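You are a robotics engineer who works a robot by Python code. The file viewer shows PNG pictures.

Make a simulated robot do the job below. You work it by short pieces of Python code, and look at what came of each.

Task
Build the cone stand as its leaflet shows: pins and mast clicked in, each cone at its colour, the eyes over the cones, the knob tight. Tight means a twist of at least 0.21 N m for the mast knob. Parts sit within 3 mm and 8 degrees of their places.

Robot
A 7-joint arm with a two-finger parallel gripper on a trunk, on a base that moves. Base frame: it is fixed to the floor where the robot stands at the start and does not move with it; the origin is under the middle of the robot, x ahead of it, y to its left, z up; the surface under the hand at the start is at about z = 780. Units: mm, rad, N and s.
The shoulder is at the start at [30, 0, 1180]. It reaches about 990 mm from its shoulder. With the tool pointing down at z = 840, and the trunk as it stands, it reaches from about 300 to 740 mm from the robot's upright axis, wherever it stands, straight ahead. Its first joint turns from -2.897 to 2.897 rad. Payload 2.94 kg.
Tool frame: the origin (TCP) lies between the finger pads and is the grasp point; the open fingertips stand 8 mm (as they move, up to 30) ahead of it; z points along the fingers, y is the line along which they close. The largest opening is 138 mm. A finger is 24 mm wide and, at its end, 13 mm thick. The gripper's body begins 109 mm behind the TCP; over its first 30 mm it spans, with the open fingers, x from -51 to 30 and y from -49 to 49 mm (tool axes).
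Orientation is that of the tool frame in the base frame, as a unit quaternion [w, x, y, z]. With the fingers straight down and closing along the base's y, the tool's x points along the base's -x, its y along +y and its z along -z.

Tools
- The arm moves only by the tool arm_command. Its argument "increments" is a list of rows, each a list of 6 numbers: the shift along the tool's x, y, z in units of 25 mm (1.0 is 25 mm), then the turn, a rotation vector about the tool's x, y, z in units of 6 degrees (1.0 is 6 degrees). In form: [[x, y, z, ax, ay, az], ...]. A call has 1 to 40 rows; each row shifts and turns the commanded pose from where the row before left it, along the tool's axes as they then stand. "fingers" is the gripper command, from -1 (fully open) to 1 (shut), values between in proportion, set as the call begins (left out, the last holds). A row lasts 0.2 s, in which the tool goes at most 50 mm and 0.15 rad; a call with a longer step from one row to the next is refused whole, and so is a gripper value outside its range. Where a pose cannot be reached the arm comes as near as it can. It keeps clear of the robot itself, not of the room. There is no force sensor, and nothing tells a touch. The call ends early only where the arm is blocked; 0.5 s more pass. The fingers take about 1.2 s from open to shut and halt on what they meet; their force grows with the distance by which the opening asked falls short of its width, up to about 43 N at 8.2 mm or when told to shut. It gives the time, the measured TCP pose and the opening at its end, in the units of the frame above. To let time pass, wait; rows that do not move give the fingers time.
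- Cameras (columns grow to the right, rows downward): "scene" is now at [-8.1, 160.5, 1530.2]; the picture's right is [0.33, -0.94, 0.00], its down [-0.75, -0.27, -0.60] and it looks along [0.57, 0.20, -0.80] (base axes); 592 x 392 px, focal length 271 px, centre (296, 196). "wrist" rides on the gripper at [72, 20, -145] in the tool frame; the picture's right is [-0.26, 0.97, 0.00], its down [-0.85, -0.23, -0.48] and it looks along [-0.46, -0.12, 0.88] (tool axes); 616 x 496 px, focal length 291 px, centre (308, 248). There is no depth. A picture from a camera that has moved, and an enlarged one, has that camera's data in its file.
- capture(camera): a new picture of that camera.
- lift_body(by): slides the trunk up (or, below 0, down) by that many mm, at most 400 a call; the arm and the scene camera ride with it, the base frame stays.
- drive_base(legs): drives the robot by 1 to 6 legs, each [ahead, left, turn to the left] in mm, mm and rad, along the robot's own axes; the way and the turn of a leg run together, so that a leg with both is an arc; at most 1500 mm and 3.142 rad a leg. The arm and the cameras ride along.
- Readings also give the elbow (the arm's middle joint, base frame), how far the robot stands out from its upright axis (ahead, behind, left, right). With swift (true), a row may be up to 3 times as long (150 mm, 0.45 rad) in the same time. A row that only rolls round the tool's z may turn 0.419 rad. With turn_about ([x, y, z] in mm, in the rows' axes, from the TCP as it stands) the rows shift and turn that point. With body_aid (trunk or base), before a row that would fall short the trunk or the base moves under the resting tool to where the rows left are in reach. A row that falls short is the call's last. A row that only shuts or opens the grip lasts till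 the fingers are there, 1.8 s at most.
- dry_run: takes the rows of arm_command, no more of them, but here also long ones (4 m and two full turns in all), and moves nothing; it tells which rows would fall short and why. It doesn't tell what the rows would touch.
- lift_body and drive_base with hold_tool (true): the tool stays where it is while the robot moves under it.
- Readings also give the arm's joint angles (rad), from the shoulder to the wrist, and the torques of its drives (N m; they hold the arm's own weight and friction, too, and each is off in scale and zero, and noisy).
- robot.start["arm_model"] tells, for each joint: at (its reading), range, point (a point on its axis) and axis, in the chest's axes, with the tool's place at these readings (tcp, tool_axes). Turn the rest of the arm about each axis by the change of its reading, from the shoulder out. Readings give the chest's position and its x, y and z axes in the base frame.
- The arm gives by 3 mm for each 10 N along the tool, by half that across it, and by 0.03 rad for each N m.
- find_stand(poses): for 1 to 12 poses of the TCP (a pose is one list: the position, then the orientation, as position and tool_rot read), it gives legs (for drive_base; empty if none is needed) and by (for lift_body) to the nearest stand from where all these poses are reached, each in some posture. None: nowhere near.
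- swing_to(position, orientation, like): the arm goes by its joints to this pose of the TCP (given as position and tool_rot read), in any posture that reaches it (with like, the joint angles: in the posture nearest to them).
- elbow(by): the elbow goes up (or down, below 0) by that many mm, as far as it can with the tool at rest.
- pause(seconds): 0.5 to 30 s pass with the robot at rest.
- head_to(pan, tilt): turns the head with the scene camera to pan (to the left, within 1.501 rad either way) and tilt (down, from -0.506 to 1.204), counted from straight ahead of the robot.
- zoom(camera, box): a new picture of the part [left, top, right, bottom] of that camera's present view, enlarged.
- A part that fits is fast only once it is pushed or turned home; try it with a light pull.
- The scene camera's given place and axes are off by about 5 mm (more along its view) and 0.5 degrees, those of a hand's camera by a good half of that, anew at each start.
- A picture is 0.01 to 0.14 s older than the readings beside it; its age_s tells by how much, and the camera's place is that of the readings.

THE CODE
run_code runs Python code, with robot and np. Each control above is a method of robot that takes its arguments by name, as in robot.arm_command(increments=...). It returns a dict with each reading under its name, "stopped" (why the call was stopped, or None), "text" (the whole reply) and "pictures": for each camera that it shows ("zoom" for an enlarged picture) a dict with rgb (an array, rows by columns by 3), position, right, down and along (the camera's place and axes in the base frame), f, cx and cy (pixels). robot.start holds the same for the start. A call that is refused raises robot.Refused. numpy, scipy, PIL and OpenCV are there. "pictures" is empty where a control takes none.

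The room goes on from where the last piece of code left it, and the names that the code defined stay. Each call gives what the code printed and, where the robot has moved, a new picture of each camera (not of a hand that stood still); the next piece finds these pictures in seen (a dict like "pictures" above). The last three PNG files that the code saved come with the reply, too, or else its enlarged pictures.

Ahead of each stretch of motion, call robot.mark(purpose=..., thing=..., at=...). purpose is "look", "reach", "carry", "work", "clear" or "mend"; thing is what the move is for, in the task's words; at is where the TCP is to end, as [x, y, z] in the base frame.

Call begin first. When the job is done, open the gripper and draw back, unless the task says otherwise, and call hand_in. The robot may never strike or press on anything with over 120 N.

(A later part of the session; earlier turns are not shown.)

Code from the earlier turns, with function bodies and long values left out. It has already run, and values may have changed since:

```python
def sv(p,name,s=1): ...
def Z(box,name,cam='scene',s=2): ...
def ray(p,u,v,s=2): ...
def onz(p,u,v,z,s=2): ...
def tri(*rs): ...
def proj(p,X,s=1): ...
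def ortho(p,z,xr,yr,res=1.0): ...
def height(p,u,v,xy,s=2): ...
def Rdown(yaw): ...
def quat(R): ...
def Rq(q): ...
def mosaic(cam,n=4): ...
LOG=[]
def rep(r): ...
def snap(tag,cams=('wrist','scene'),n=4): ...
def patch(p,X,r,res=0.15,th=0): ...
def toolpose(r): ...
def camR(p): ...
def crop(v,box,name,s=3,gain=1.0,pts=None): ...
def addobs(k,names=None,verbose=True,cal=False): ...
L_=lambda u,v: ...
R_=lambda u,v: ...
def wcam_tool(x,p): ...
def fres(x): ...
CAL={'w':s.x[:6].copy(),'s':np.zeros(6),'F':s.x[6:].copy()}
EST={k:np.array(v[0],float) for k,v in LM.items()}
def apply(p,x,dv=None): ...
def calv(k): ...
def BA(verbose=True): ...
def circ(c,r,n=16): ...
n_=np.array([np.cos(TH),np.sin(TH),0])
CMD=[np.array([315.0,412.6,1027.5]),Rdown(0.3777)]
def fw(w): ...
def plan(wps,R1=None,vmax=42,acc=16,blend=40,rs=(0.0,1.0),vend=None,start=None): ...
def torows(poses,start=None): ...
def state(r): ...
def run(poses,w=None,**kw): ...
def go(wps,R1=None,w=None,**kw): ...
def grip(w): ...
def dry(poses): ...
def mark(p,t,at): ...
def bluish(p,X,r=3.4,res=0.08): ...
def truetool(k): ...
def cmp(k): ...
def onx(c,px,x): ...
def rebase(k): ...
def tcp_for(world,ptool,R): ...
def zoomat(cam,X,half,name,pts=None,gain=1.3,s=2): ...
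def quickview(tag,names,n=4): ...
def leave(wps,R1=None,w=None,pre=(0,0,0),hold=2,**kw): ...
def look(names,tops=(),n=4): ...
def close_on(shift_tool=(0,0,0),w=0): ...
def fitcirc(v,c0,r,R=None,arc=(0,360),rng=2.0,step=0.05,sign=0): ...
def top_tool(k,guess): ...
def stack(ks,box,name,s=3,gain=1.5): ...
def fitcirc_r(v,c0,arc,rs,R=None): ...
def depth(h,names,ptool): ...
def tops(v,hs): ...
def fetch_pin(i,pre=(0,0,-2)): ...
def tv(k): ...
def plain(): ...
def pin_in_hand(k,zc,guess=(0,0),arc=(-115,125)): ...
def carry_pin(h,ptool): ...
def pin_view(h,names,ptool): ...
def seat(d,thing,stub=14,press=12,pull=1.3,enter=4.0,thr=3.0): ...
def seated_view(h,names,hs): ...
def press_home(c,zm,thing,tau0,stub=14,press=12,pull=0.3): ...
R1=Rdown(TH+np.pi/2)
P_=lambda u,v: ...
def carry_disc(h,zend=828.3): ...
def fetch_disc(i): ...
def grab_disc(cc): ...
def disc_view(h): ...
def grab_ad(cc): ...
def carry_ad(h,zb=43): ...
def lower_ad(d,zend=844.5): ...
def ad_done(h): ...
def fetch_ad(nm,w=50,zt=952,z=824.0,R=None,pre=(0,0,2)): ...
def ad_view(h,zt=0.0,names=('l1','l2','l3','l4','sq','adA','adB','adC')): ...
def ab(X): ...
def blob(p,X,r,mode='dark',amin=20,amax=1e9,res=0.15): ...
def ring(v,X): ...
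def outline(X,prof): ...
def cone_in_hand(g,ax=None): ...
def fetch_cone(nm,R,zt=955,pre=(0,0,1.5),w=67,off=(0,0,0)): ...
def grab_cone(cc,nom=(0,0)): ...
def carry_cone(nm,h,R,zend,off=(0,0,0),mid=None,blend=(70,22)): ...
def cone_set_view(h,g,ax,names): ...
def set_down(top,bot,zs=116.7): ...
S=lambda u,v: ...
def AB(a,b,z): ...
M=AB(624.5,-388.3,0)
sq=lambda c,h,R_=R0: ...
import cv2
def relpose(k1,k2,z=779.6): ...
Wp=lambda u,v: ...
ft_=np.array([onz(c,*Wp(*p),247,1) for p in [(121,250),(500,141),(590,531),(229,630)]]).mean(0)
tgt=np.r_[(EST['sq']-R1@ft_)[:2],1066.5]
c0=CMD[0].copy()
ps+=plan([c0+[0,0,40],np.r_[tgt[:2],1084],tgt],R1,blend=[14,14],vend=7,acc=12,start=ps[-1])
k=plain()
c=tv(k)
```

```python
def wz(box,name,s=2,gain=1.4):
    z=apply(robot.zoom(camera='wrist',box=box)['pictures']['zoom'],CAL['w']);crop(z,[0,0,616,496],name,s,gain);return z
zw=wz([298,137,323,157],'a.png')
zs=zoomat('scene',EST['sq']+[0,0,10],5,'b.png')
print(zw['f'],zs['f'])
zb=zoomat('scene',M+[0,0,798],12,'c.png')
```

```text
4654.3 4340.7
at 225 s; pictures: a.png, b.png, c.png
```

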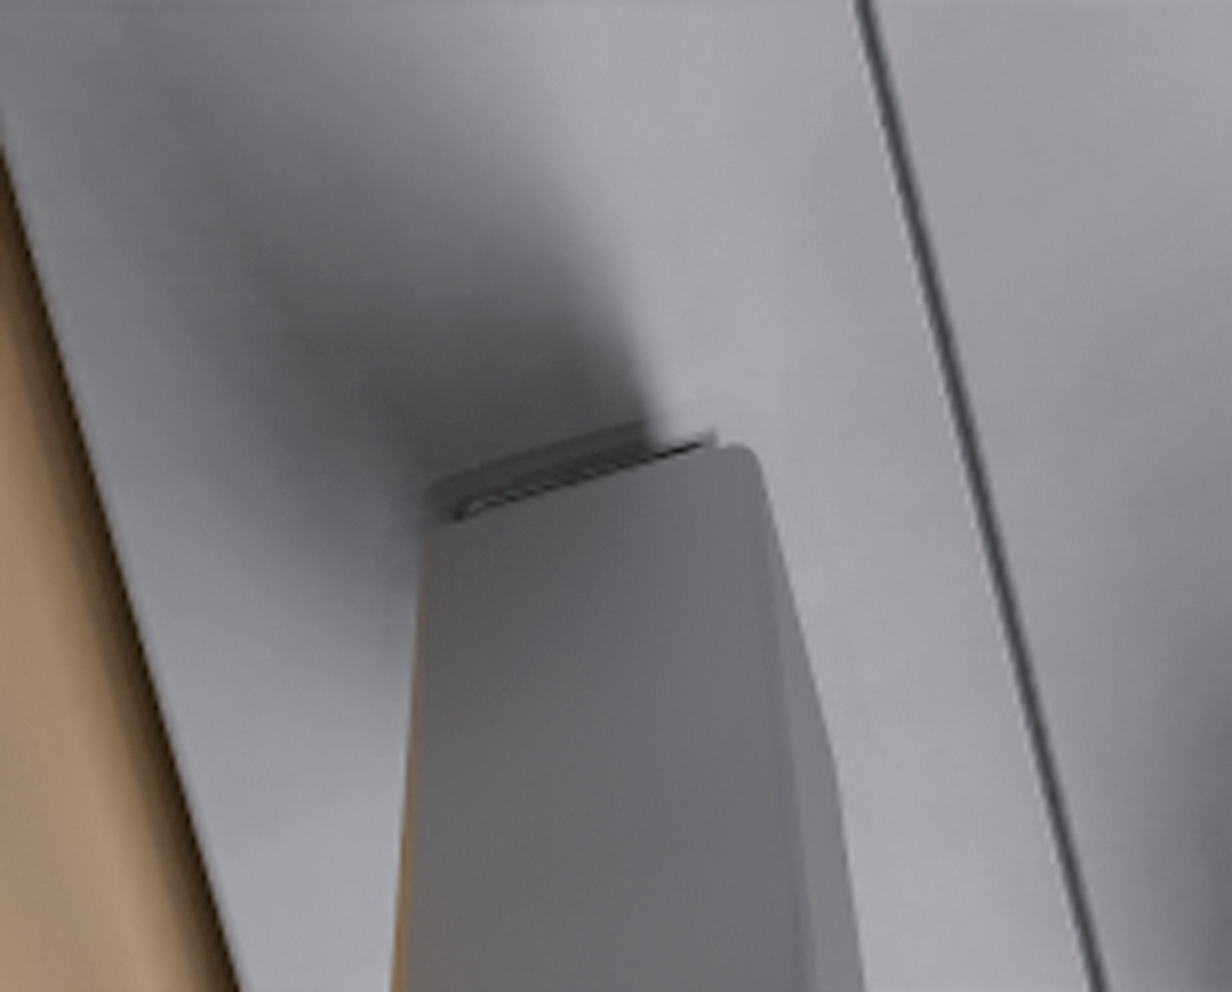

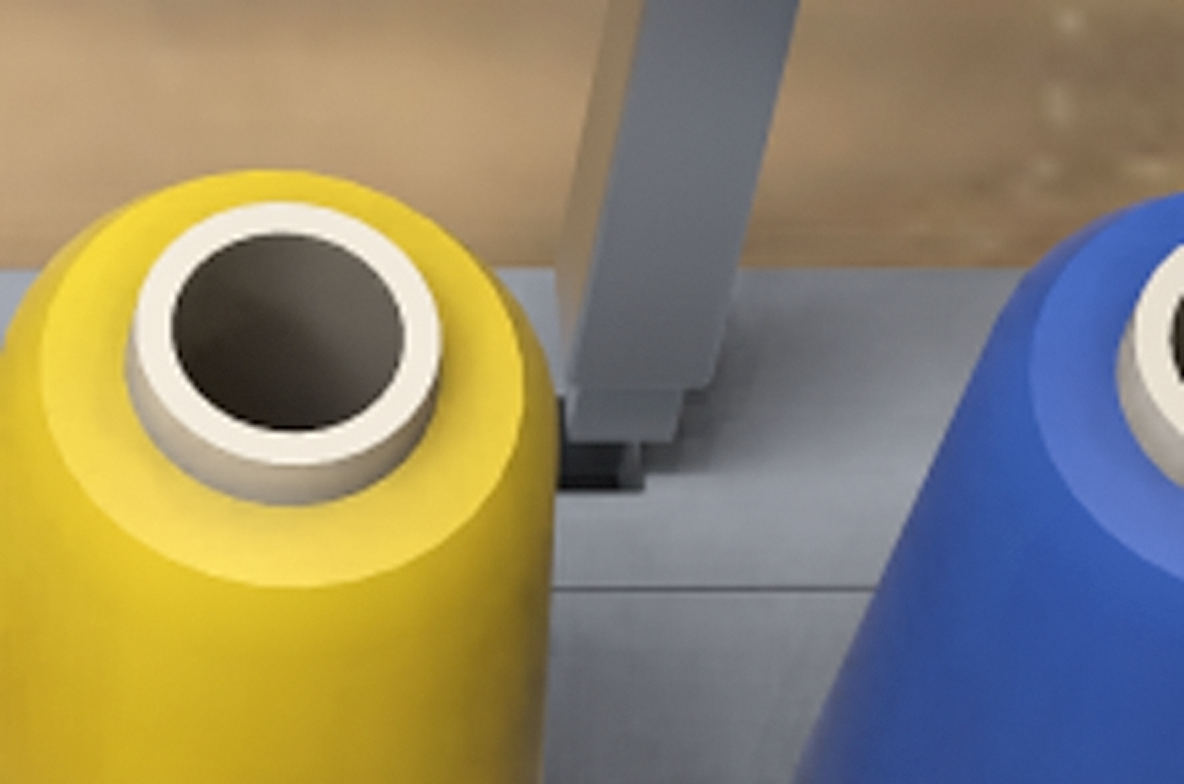

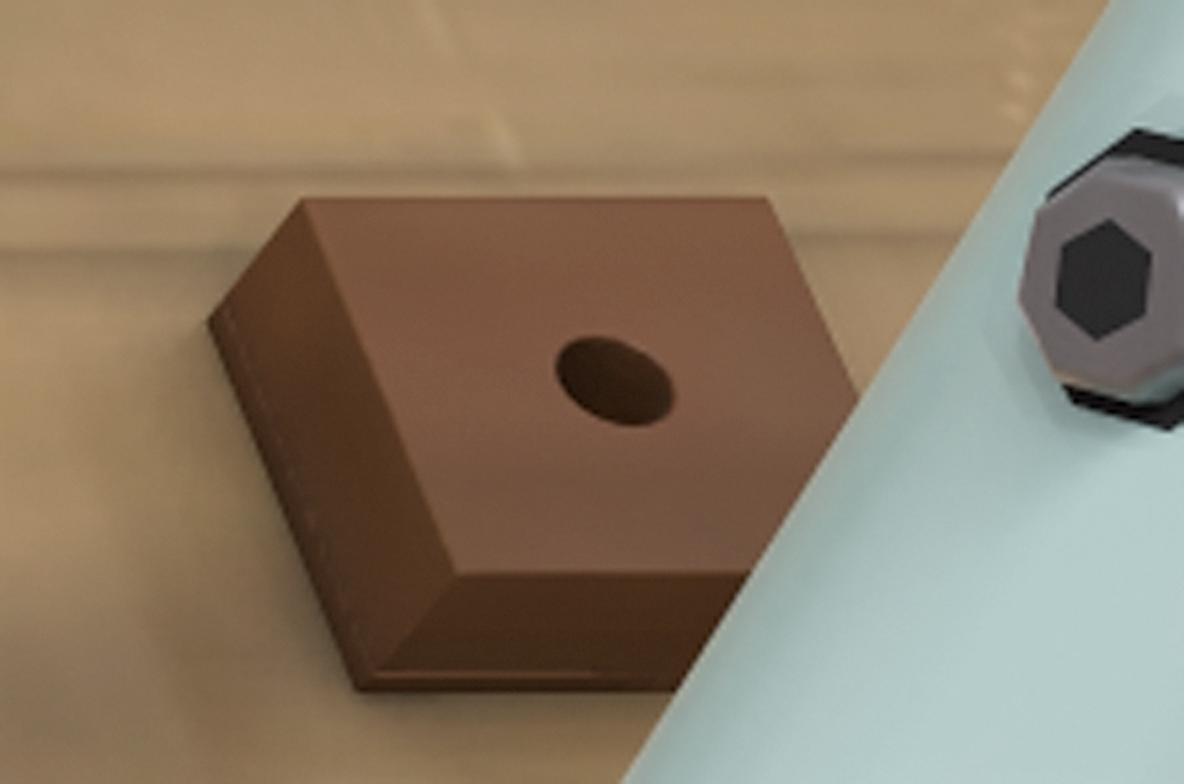

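```python
v75=calv('w75');q=proj(v75,EST['sq']).astype(int);print(q)
crop(v75,[q[0]-60,q[1]-60,q[0]+100,q[1]+60],'a.png',8,1.4,proj(v75,sq(EST['sq'],5.35)))
print('sq',ab(EST['sq']))
print('scene hole corner',ab(onz(zs,645,491,797.5)),ab(onz(zs,562,394,797.5)),'groove',ab(onz(zs,700,590,797.5)),'back',ab(onz(zs,850,268,797.5)))
print('wrist hole',ab(onz(zw,458,508,797.5)),ab(onz(zw,716,430,797.5)),'groove',ab(onz(zw,863,10,797.5)),ab(onz(zw,1098,980,797.5)),'back',ab(onz(zw,5,155,797.5)),ab(onz(zw,238,980,797.5)))
print('wrist light strip',ab(onz(zw,430,490,797.5)),ab(onz(zw,648,420,797.5)))
for z in (816,818,820):
    print(z,'shoulder wrist',ab(onz(zw,424,530,z)),ab(onz(zw,757,440,z)),'scene',ab(onz(zs,570,389,z)),ab(onz(zs,710,389,z)))
for z in (802,804,806):
    print(z,'tenon scene',ab(onz(zs,566,441,z)),ab(onz(zs,672,441,z)))
```

```text
[1159 1214]
sq [488.28  71.58 797.5 ]
scene hole corner [483.09  66.22 797.5 ] [493.95  73.5  797.5 ] groove [472.17  61.76 797.5 ] back [508.26  44.18 797.5 ]
wrist hole [493.32  65.63 797.5 ] [481.99  65.42 797.5 ] groove [471.95  50.98 797.5 ] [471.75  91.75 797.5 ] back [507.78  47.14 797.5 ] [507.72  82.04 797.5 ]
wrist light strip [494.27  64.61 797.5 ] [484.65  64.29 797.5 ]
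816 shoulder wrist [493.89  63.12 816.  ] [480.01  63.27 816.  ] scene [483.67  75.34 816.  ] [483.67  62.04 816.  ]
818 shoulder wrist [493.77  62.8  818.  ] [479.97  62.94 818.  ] scene [482.5   75.63 818.  ] [482.49  62.37 818.  ]
820 shoulder wrist [493.66  62.47 820.  ] [479.93  62.62 820.  ] scene [481.33  75.92 820.  ] [481.32  62.69 820.  ]
802 tenon scene [486.07  74.12 802.  ] [486.06  63.89 802.  ]
804 tenon scene [484.91  74.4  804.  ] [484.91  64.21 804.  ]
806 tenon scene [483.76  74.69 806.  ] [483.75  64.52 806.  ]
at 225 s; pictures: a.png
```

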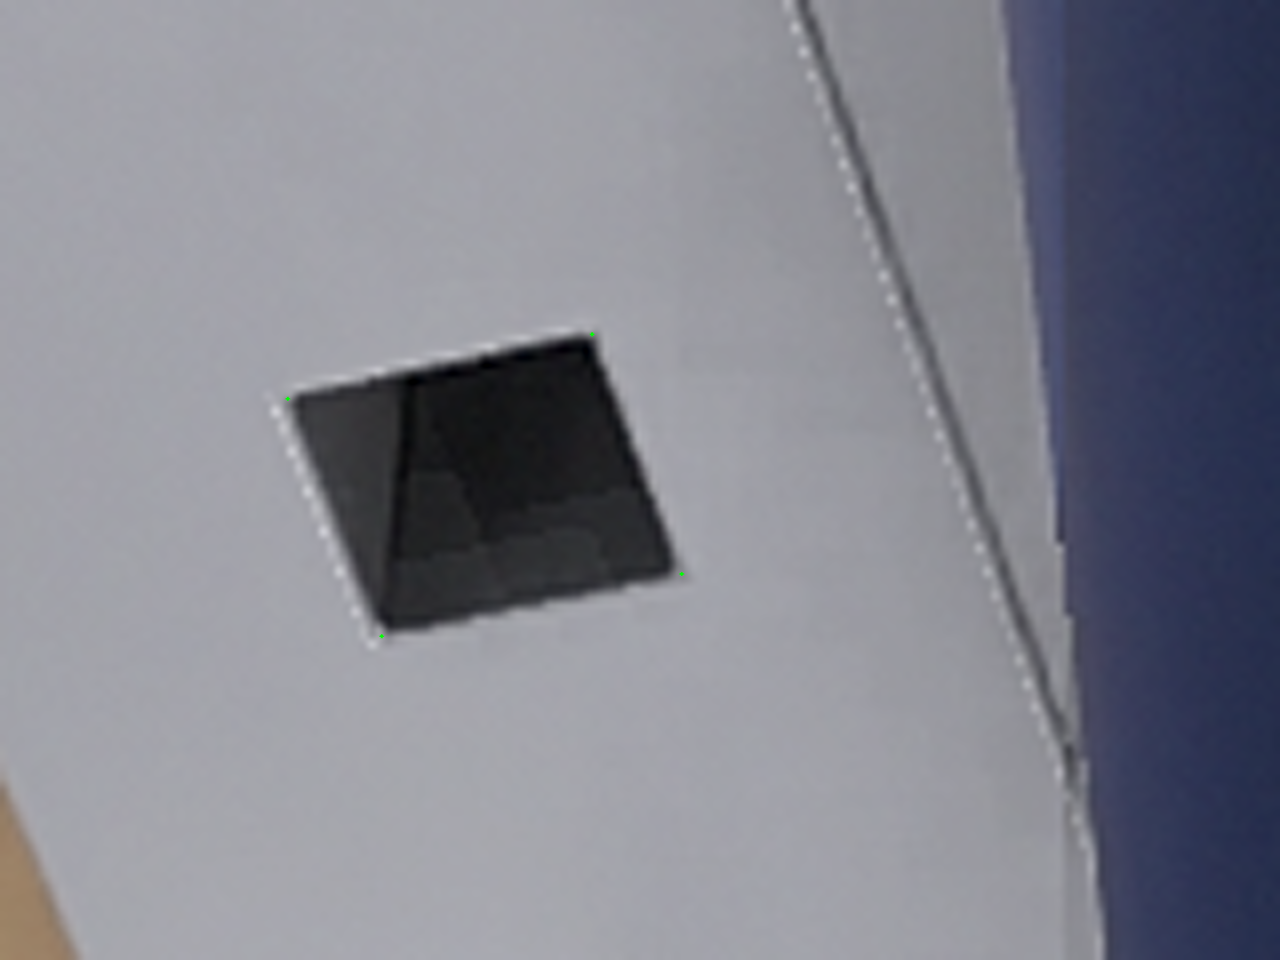

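```python
c0=CMD[0].copy();d=AB(0.6,1.4,0)
mark('carry','mast',c0+d-[0,0,23])
r=run([(c0+d*f-[0,0,z],R1) for f,z in [(0.7,2.5),(1,5.5),(1,7)]])
def mastviews():
    zw=wz([298,137,323,157],'a.png');zs=zoomat('scene',EST['sq']+[0,0,10],5,'b.png');return zw,zs
zw,zs=mastviews()
```

```text
t 225.7 pos [ 427.5  246.3 1059.2] err [-0.09 -0.7  -0.3 ] rot err mrad [-2.78 -0.53 -2.17] grip 8.8 stop None
   q [0.637, 0.229, 0.787, 2.096, -0.209, 0.894, -1.3] tau [0.53, -10.13, 1.59, -7.01, -0.04, -0.02, 0.0] chest [51.8, 68.1, 1178.9]
at 226 s; pictures: scene, wrist, a.png, b.png
```

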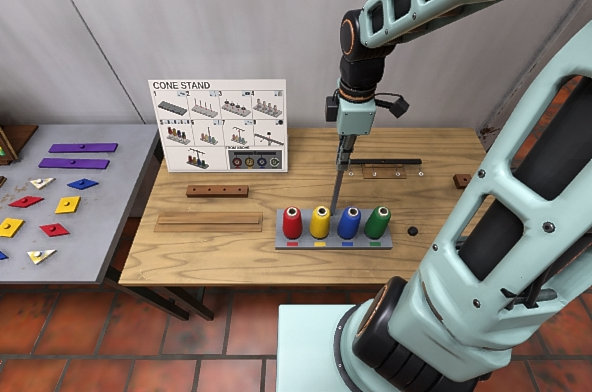

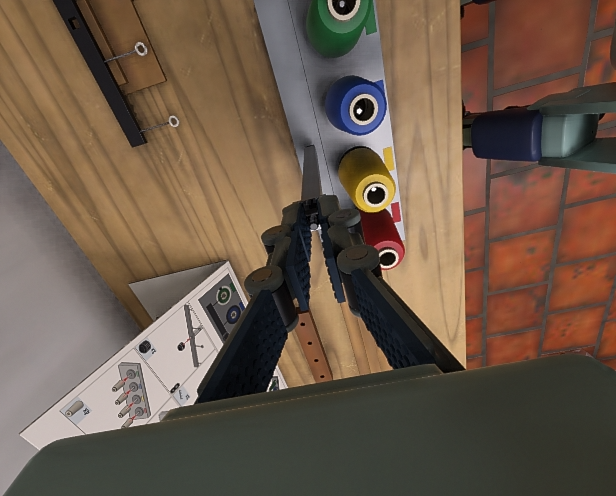

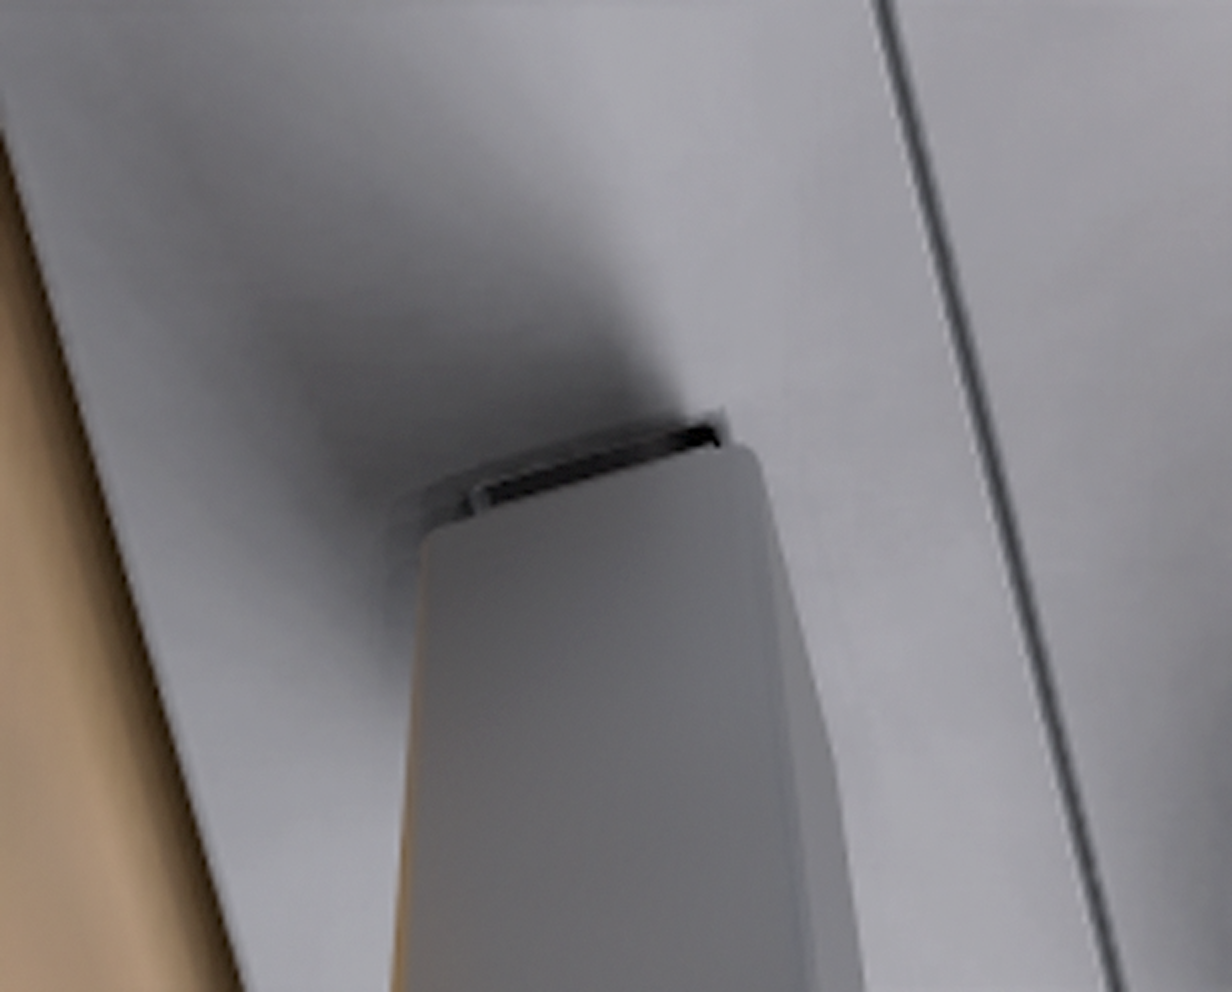

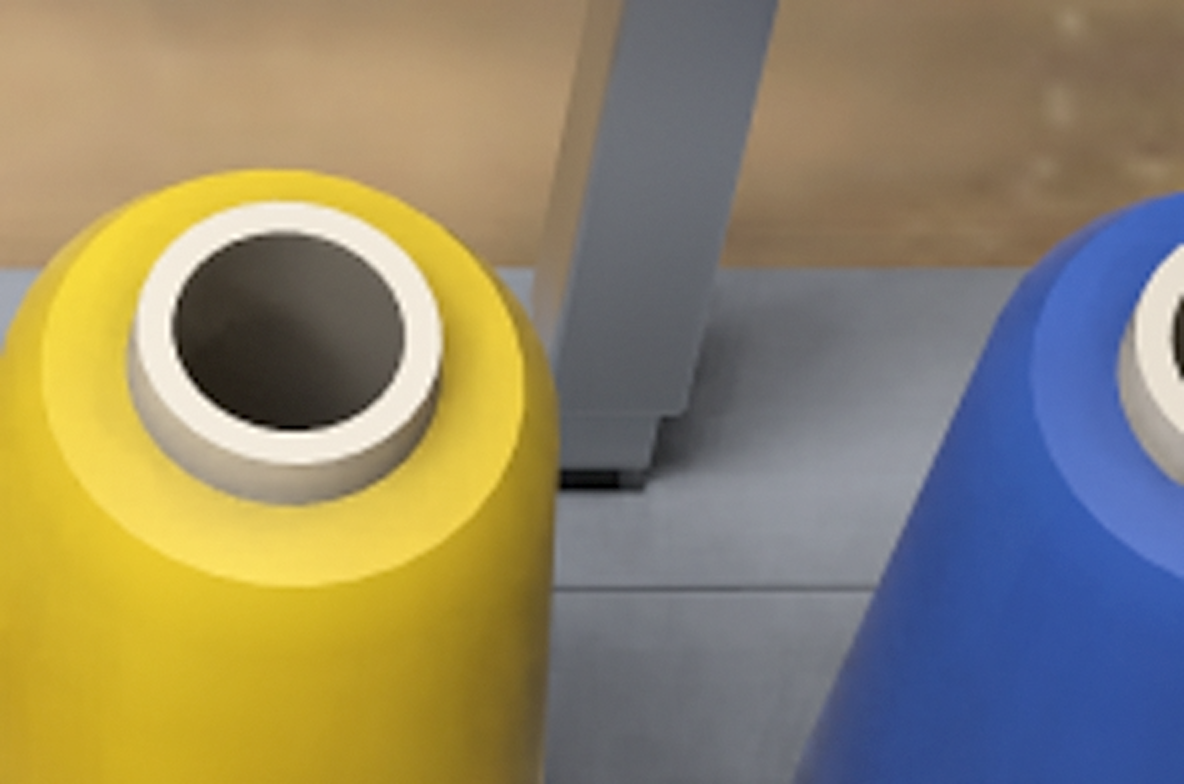

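```python
print('scene hole corner',ab(onz(zs,645,490,797.5)),'groove',ab(onz(zs,700,589,797.5)),'back',ab(onz(zs,850,267,797.5)))
print('wrist hole',ab(onz(zw,470,487,797.5)),ab(onz(zw,724,411,797.5)),'inner',ab(onz(zw,484,491,797.5)),ab(onz(zw,713,424,797.5)),'groove',ab(onz(zw,884,10,797.5)),ab(onz(zw,1116,980,797.5)),'back',ab(onz(zw,5,138,797.5)),ab(onz(zw,242,980,797.5)))
for z in (813,814,815):
    print(z,'shoulder wrist',ab(onz(zw,424,530,z)),ab(onz(zw,757,440,z)),'scene',ab(onz(zs,686,415,z)))
for z in (799,800,801):
    print(z,'tenon scene',ab(onz(zs,649,468,z)))
```

```text
scene hole corner [483.24  66.06 797.5 ] groove [472.32  61.6  797.5 ] back [508.42  44.02 797.5 ]
wrist hole [493.71  66.8  797.5 ] [482.72  66.63 797.5 ] inner [493.19  67.1  797.5 ] [483.3   67.01 797.5 ] groove [472.51  53.24 797.5 ] [472.39  93.46 797.5 ] back [508.5   48.61 797.5 ] [508.46  83.72 797.5 ]
813 shoulder wrist [495.13  65.42 813.  ] [481.34  65.57 813.  ] scene [482.61  63.91 813.  ]
814 shoulder wrist [495.07  65.26 814.  ] [481.32  65.4  814.  ] scene [482.03  64.07 814.  ]
815 shoulder wrist [495.01  65.1  815.  ] [481.29  65.24 815.  ] scene [481.44  64.23 815.  ]
799 tenon scene [484.83  65.72 799.  ]
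800 tenon scene [484.26  65.87 800.  ]
801 tenon scene [483.69  66.03 801.  ]
at 226 s; pictures: none, as the robot has not moved
```

```python
d=AB(-0.1,-0.2,3.3);cm_=CMD[0]-np.r_[d[:2],0];zm_=CMD[0][2]-d[2];tau0=LOG[-1]['joint torques'][1]
mark('work','mast',np.r_[cm_[:2],zm_-14])
r=run([(np.r_[cm_[:2],z],R1) for z in (CMD[0][2]-0.5,zm_+1.3,zm_-1.2,zm_-4)])
print('dtau',r['joint torques'][1]-tau0)
if r['joint torques'][1]-tau0<2.5:
    r=run([(np.r_[cm_[:2],z]-n_*max(0,zm_-14-z)*0.04,R1) for z in np.linspace(zm_-4,zm_-14-12,7)[1:]])
    print('press dtau',r['joint torques'][1]-tau0)
zw,zs=mastviews()
```

```text
t 226.9 pos [ 428.   246.8 1051.8] err [ 0.39 -0.42 -0.4 ] rot err mrad [-2.78 -0.53 -2.17] grip 8.8 stop None
   q [0.625, 0.246, 0.778, 2.103, -0.227, 0.874, -1.283] tau [0.68, -11.0, 1.92, -6.52, 0.02, -0.2, -0.02] chest [51.7, 68.1, 1178.9]
dtau -0.8699999999999992
t 228.2 pos [ 427.4  247.5 1042.7] err [ 0.24  0.45 12.5 ] rot err mrad [-0.07 -7.21 -1.05] grip 8.8 stop None
   q [0.606, 0.269, 0.766, 2.115, -0.255, 0.843, -1.257] tau [-0.33, 0.54, 0.1, 0.63, 0.11, -1.02, 0.09] chest [50.8, 68.4, 1179.7]
press dtau 10.670000000000002
at 228 s; pictures: scene, wrist, a.png, b.png
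```

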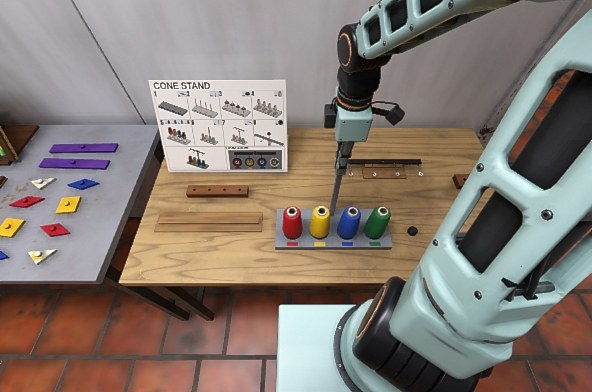

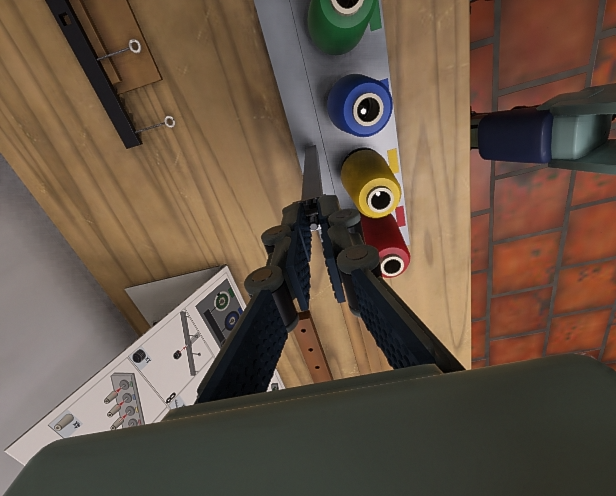

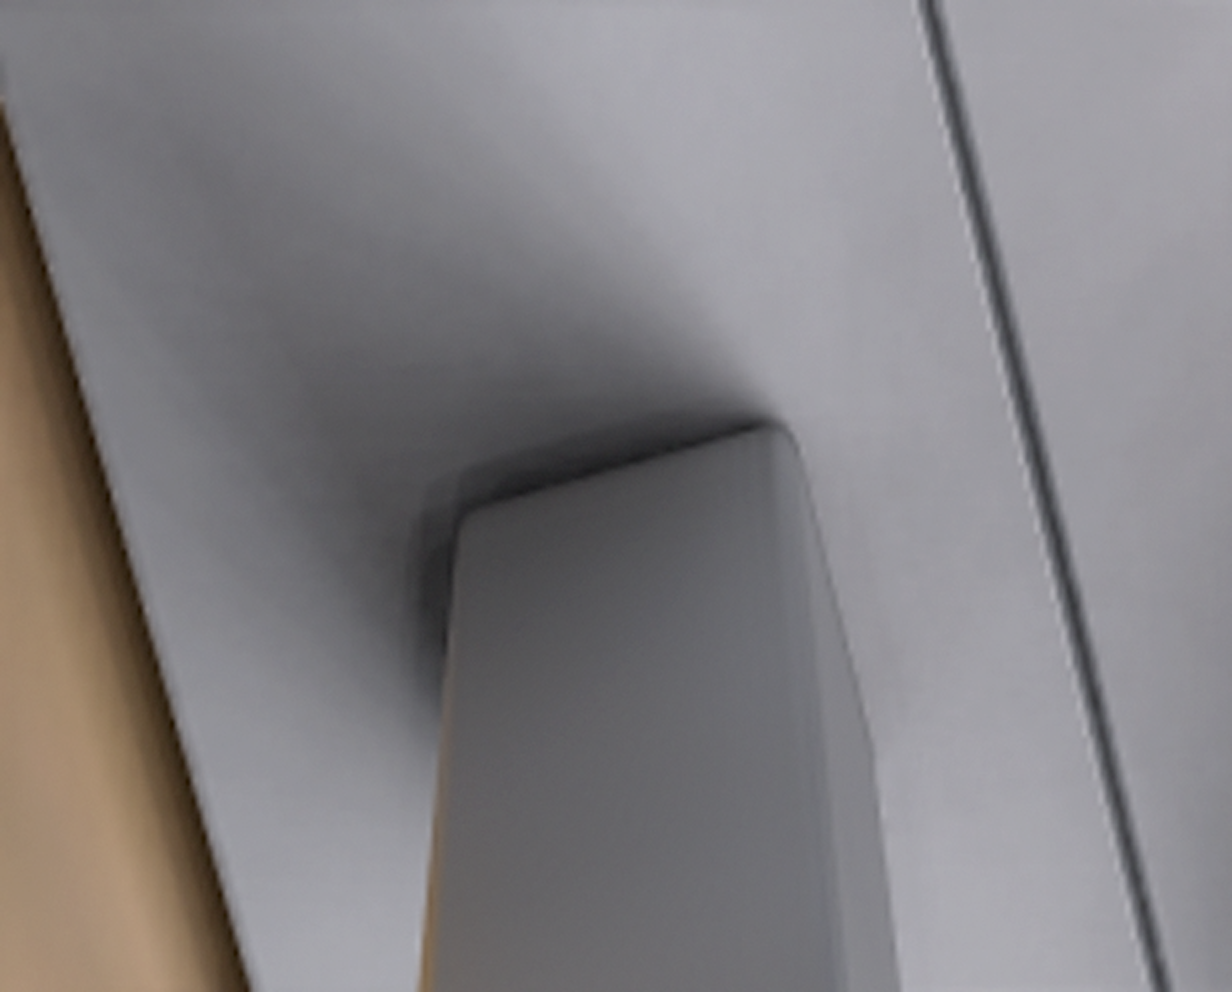

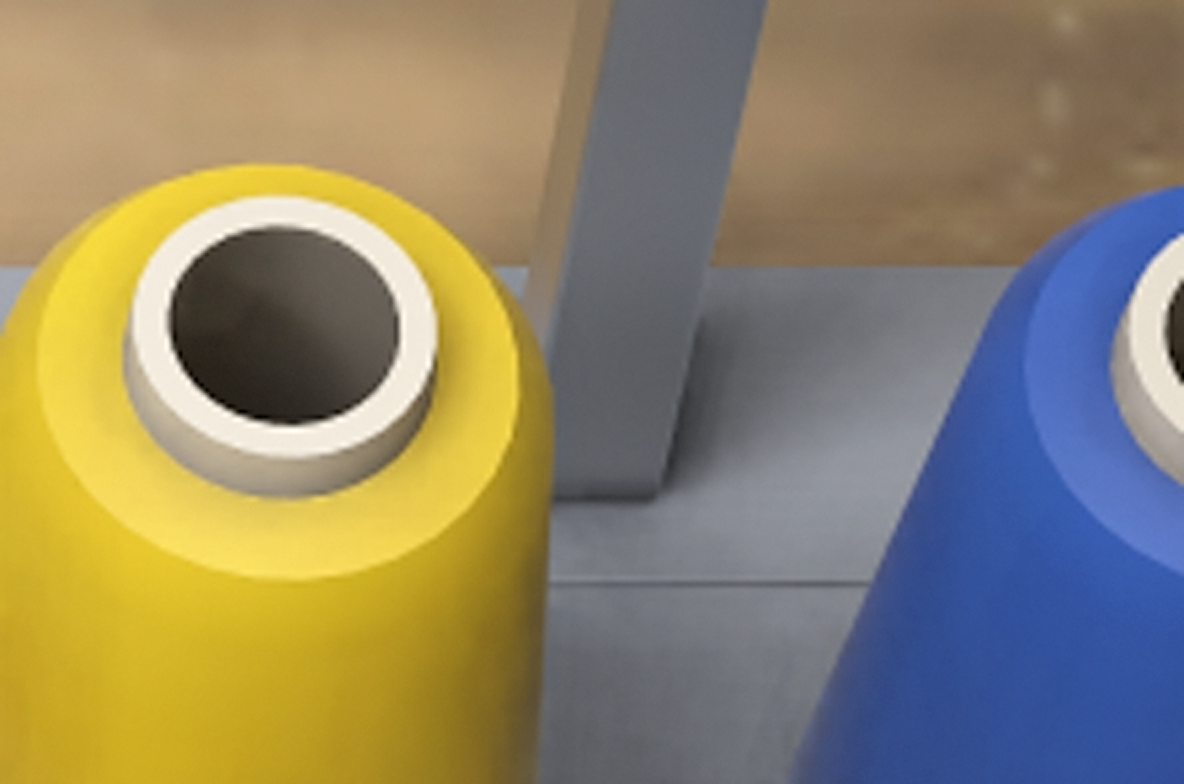

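```python
def shoulder_gap():
    z=zoomat('scene',EST['sq']+[0,0,10],5,'b.png');g=z['rgb'].astype(float).mean(2)
    p=g[:,283:320].mean(1);dp=np.gradient(p)
    def sub(a,lo,hi):
        i=lo+np.argmin(a[lo:hi]);return i+0.5*(a[i-1]-a[i+1])/(a[i-1]-2*a[i]+a[i+1])+0.5
    vg=sub(p,283,302);vs=sub(p,235,258)
    A=ab(onz(z,300,vg,797.5,1))[0];B=ab(onz(z,300,vs,797.5,1))[0]
    print('groove',vg,'shoulder',vs,'dist',B-A);return B-A
g0=shoulder_gap()
r=run([(CMD[0]-[0,0,z]-n_*0.04*z,R1) for z in (2,3.5)]);print('dtau',r['joint torques'][1]-tau0)
g1=shoulder_gap();zp_=r['position'][2]
r=run([(np.r_[cm_[:2],z],R1) for z in (zm_-14-9,zm_-14-4,zm_-14-0.5,zm_-14+1.5)])
print('pull dtau',r['joint torques'][1]-tau0,'rise',r['position'][2]-zp_)
g2=shoulder_gap()
```

```text
groove 292.4851569126378 shoulder 248.88204225352112 dist 9.650497630268035
t 228.7 pos [ 427.4  247.4 1042.6] err [ 0.37  0.41 15.9 ] rot err mrad [ 1.59 -8.33 -1.05] grip 8.8 stop None
   q [0.607, 0.269, 0.764, 2.115, -0.257, 0.841, -1.257] tau [-0.13, 2.26, -0.71, 2.27, -0.15, -1.12, 0.08] chest [50.3, 68.3, 1179.5]
dtau 12.39
groove 291.93326039387307 shoulder 246.9076923076923 dist 9.973119384815789
t 229.7 pos [ 427.5  247.3 1042.6] err [-0.11  0.08 -1.1 ] rot err mrad [-2.25 -3.31 -1.05] grip 8.8 stop None
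   q [0.613, 0.26, 0.766, 2.117, -0.244, 0.848, -1.269] tau [0.87, -12.13, 1.72, -7.09, 0.0, 0.03, -0.05] chest [52.6, 68.5, 1177.5]
pull dtau -2.0 rise 0.0
groove 292.6894018887723 shoulder 247.59322033898306 dist 9.941687669285727
at 230 s; pictures: scene, wrist, b.png
```

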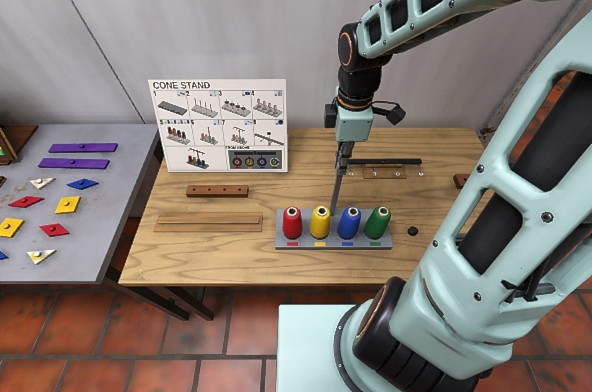

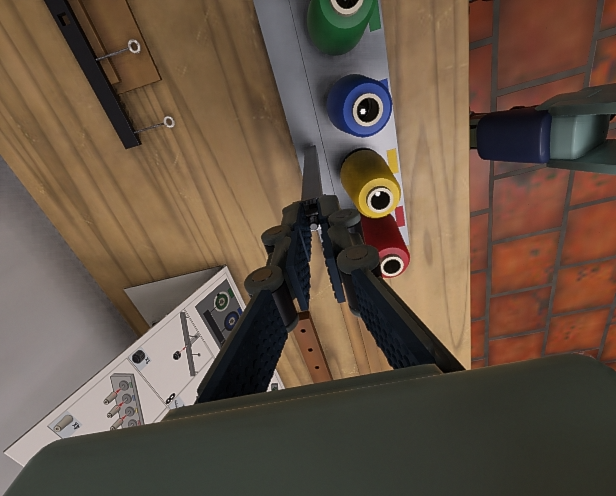

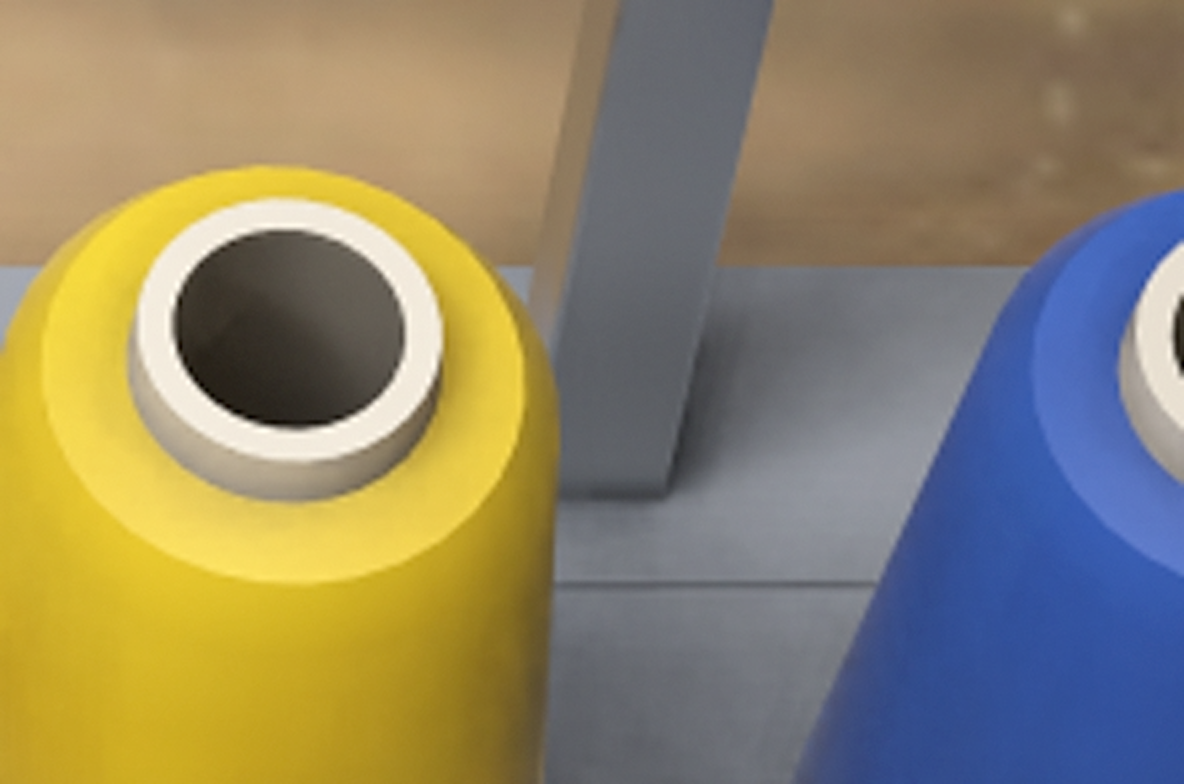

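```python
k0=plain()
r=run([(CMD[0]+[0,0,1.1],R1)]*2);print('pull dtau',r['joint torques'][1]-tau0,'rise',r['position'][2]-zp_)
g3=shoulder_gap();k1=plain()
stack([k0,k1],[1100,450,1420,1050],'a.png',2,1.4)
```

```text
t 230.2 pos [ 427.5  247.3 1042.7] err [-0.11  0.08 -2.1 ] rot err mrad [-2.25 -3.31 -1.05] grip 8.8 stop None
   q [0.613, 0.262, 0.766, 2.117, -0.244, 0.848, -1.269] tau [0.4, -12.03, 1.83, -8.33, -0.17, -0.02, 0.07] chest [52.8, 68.6, 1177.7]
pull dtau -1.8999999999999986 rise 0.10000000000013642
groove 294.87286432160806 shoulder 249.03614457831324 dist 10.099800133525093
at 230 s; pictures: scene, wrist, b.png, a.png
```

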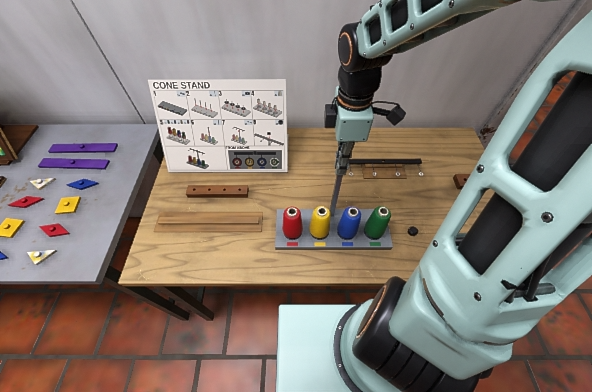

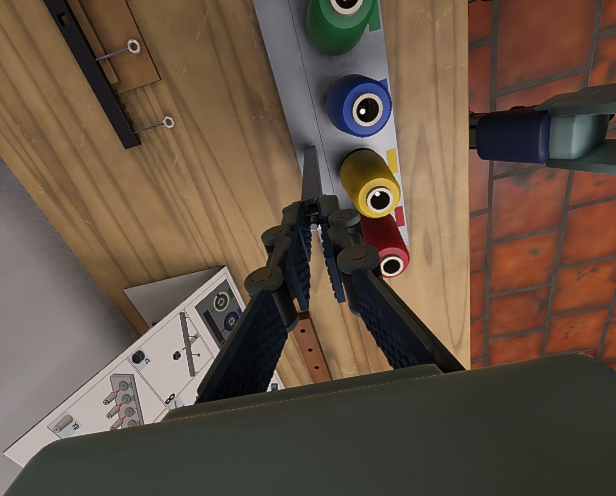

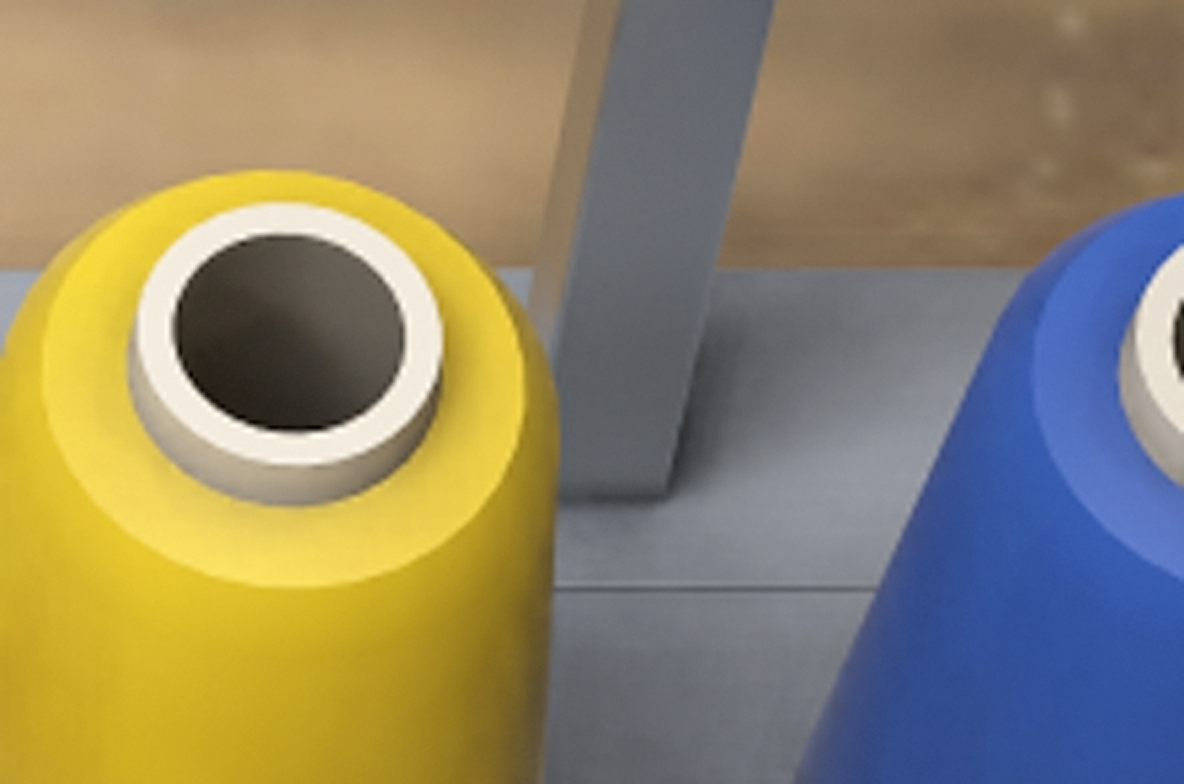

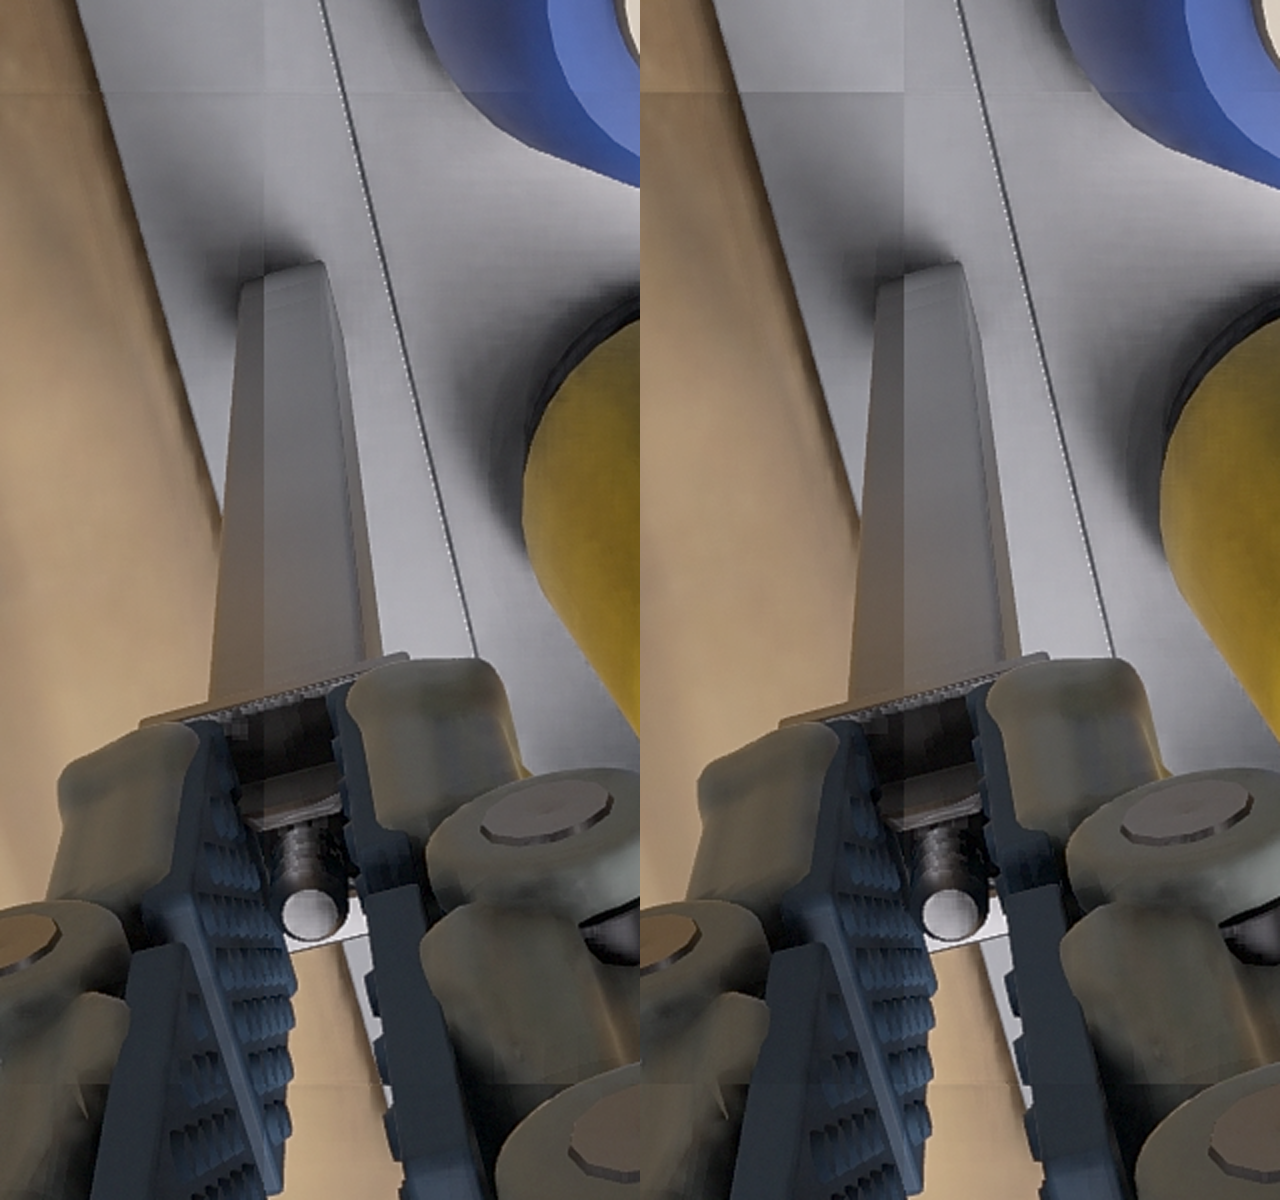

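```python
t,R=cmp(k1);MT=t+R@np.array([1.24,0,29.5]);print('mast top',MT,ab(MT))
BAR=AB(704,-127,800)
zb=zoomat('scene',BAR,28,'a.png',gain=1.6)
for k in ['w76','w78','w79',k1,'w57','w60','w62','w63','w65','w66','w73','w75','w0']:
    v=calv(k);print(k,proj(v,BAR),np.linalg.norm(BAR-v['position']),ab(v['position']))
crop(calv('w76'),[1050,900,1500,1500],'b.png',2.2,1.7)
crop(calv(k1),[100,0,800,650],'c.png',1.8,1.7)
```

```text
w81 true [ 427.68  248.26 1042.36] true-read [ 0.18  0.96 -0.34] [ 0.51  2.22 -0.12] ('true-cmd', array([ 0.07,  1.04, -2.44]), array([-1.74, -1.09, -1.17]))
mast top [ 428.16  247.06 1012.86] [ 489.01   72.37 1012.86]
w76 [1219.94 1243.54] 527.9345125802291 [ 608.27 -459.83 1198.47]
w78 [1216.01 1259.88] 518.8797519725473 [ 606.7  -458.35 1187.27]
w79 [323.81 107.9 ] 486.8194480793839 [ 471.4    -0.34 1208.47]
w81 [264.9   74.15] 468.21990312960025 [ 473.11    3.17 1185.98]
w57 [-494.57 -185.44] 445.0682000940352 [ 415.4    42.33 1093.46]
w60 [-162.88  313.39] 419.2173045146194 [ 413.94  -40.07 1089.91]
w62 [ 791.9  1603.98] 321.60389677545066 [ 537.84 -344.8   968.47]
w63 [104.37 667.14] 411.4988268545877 [ 414.28 -118.2  1092.09]
w65 [ 365.32 1468.81] 425.45838734487586 [ 398.16 -326.57 1018.29]
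w66 [-409.42  298.72] 389.7003823205636 [ 415.65  -38.86 1046.88]
w73 [-79.59 710.92] 379.8320188046945 [ 414.47 -117.77 1045.69]
w75 [-74.92 723.95] 378.96245520252194 [ 414.05 -121.54 1043.95]
w0 [1254.97 1400.97] 556.4507490287455 [ 365.7   113.39 1170.68]
at 230 s; pictures: a.png, b.png, c.png
```

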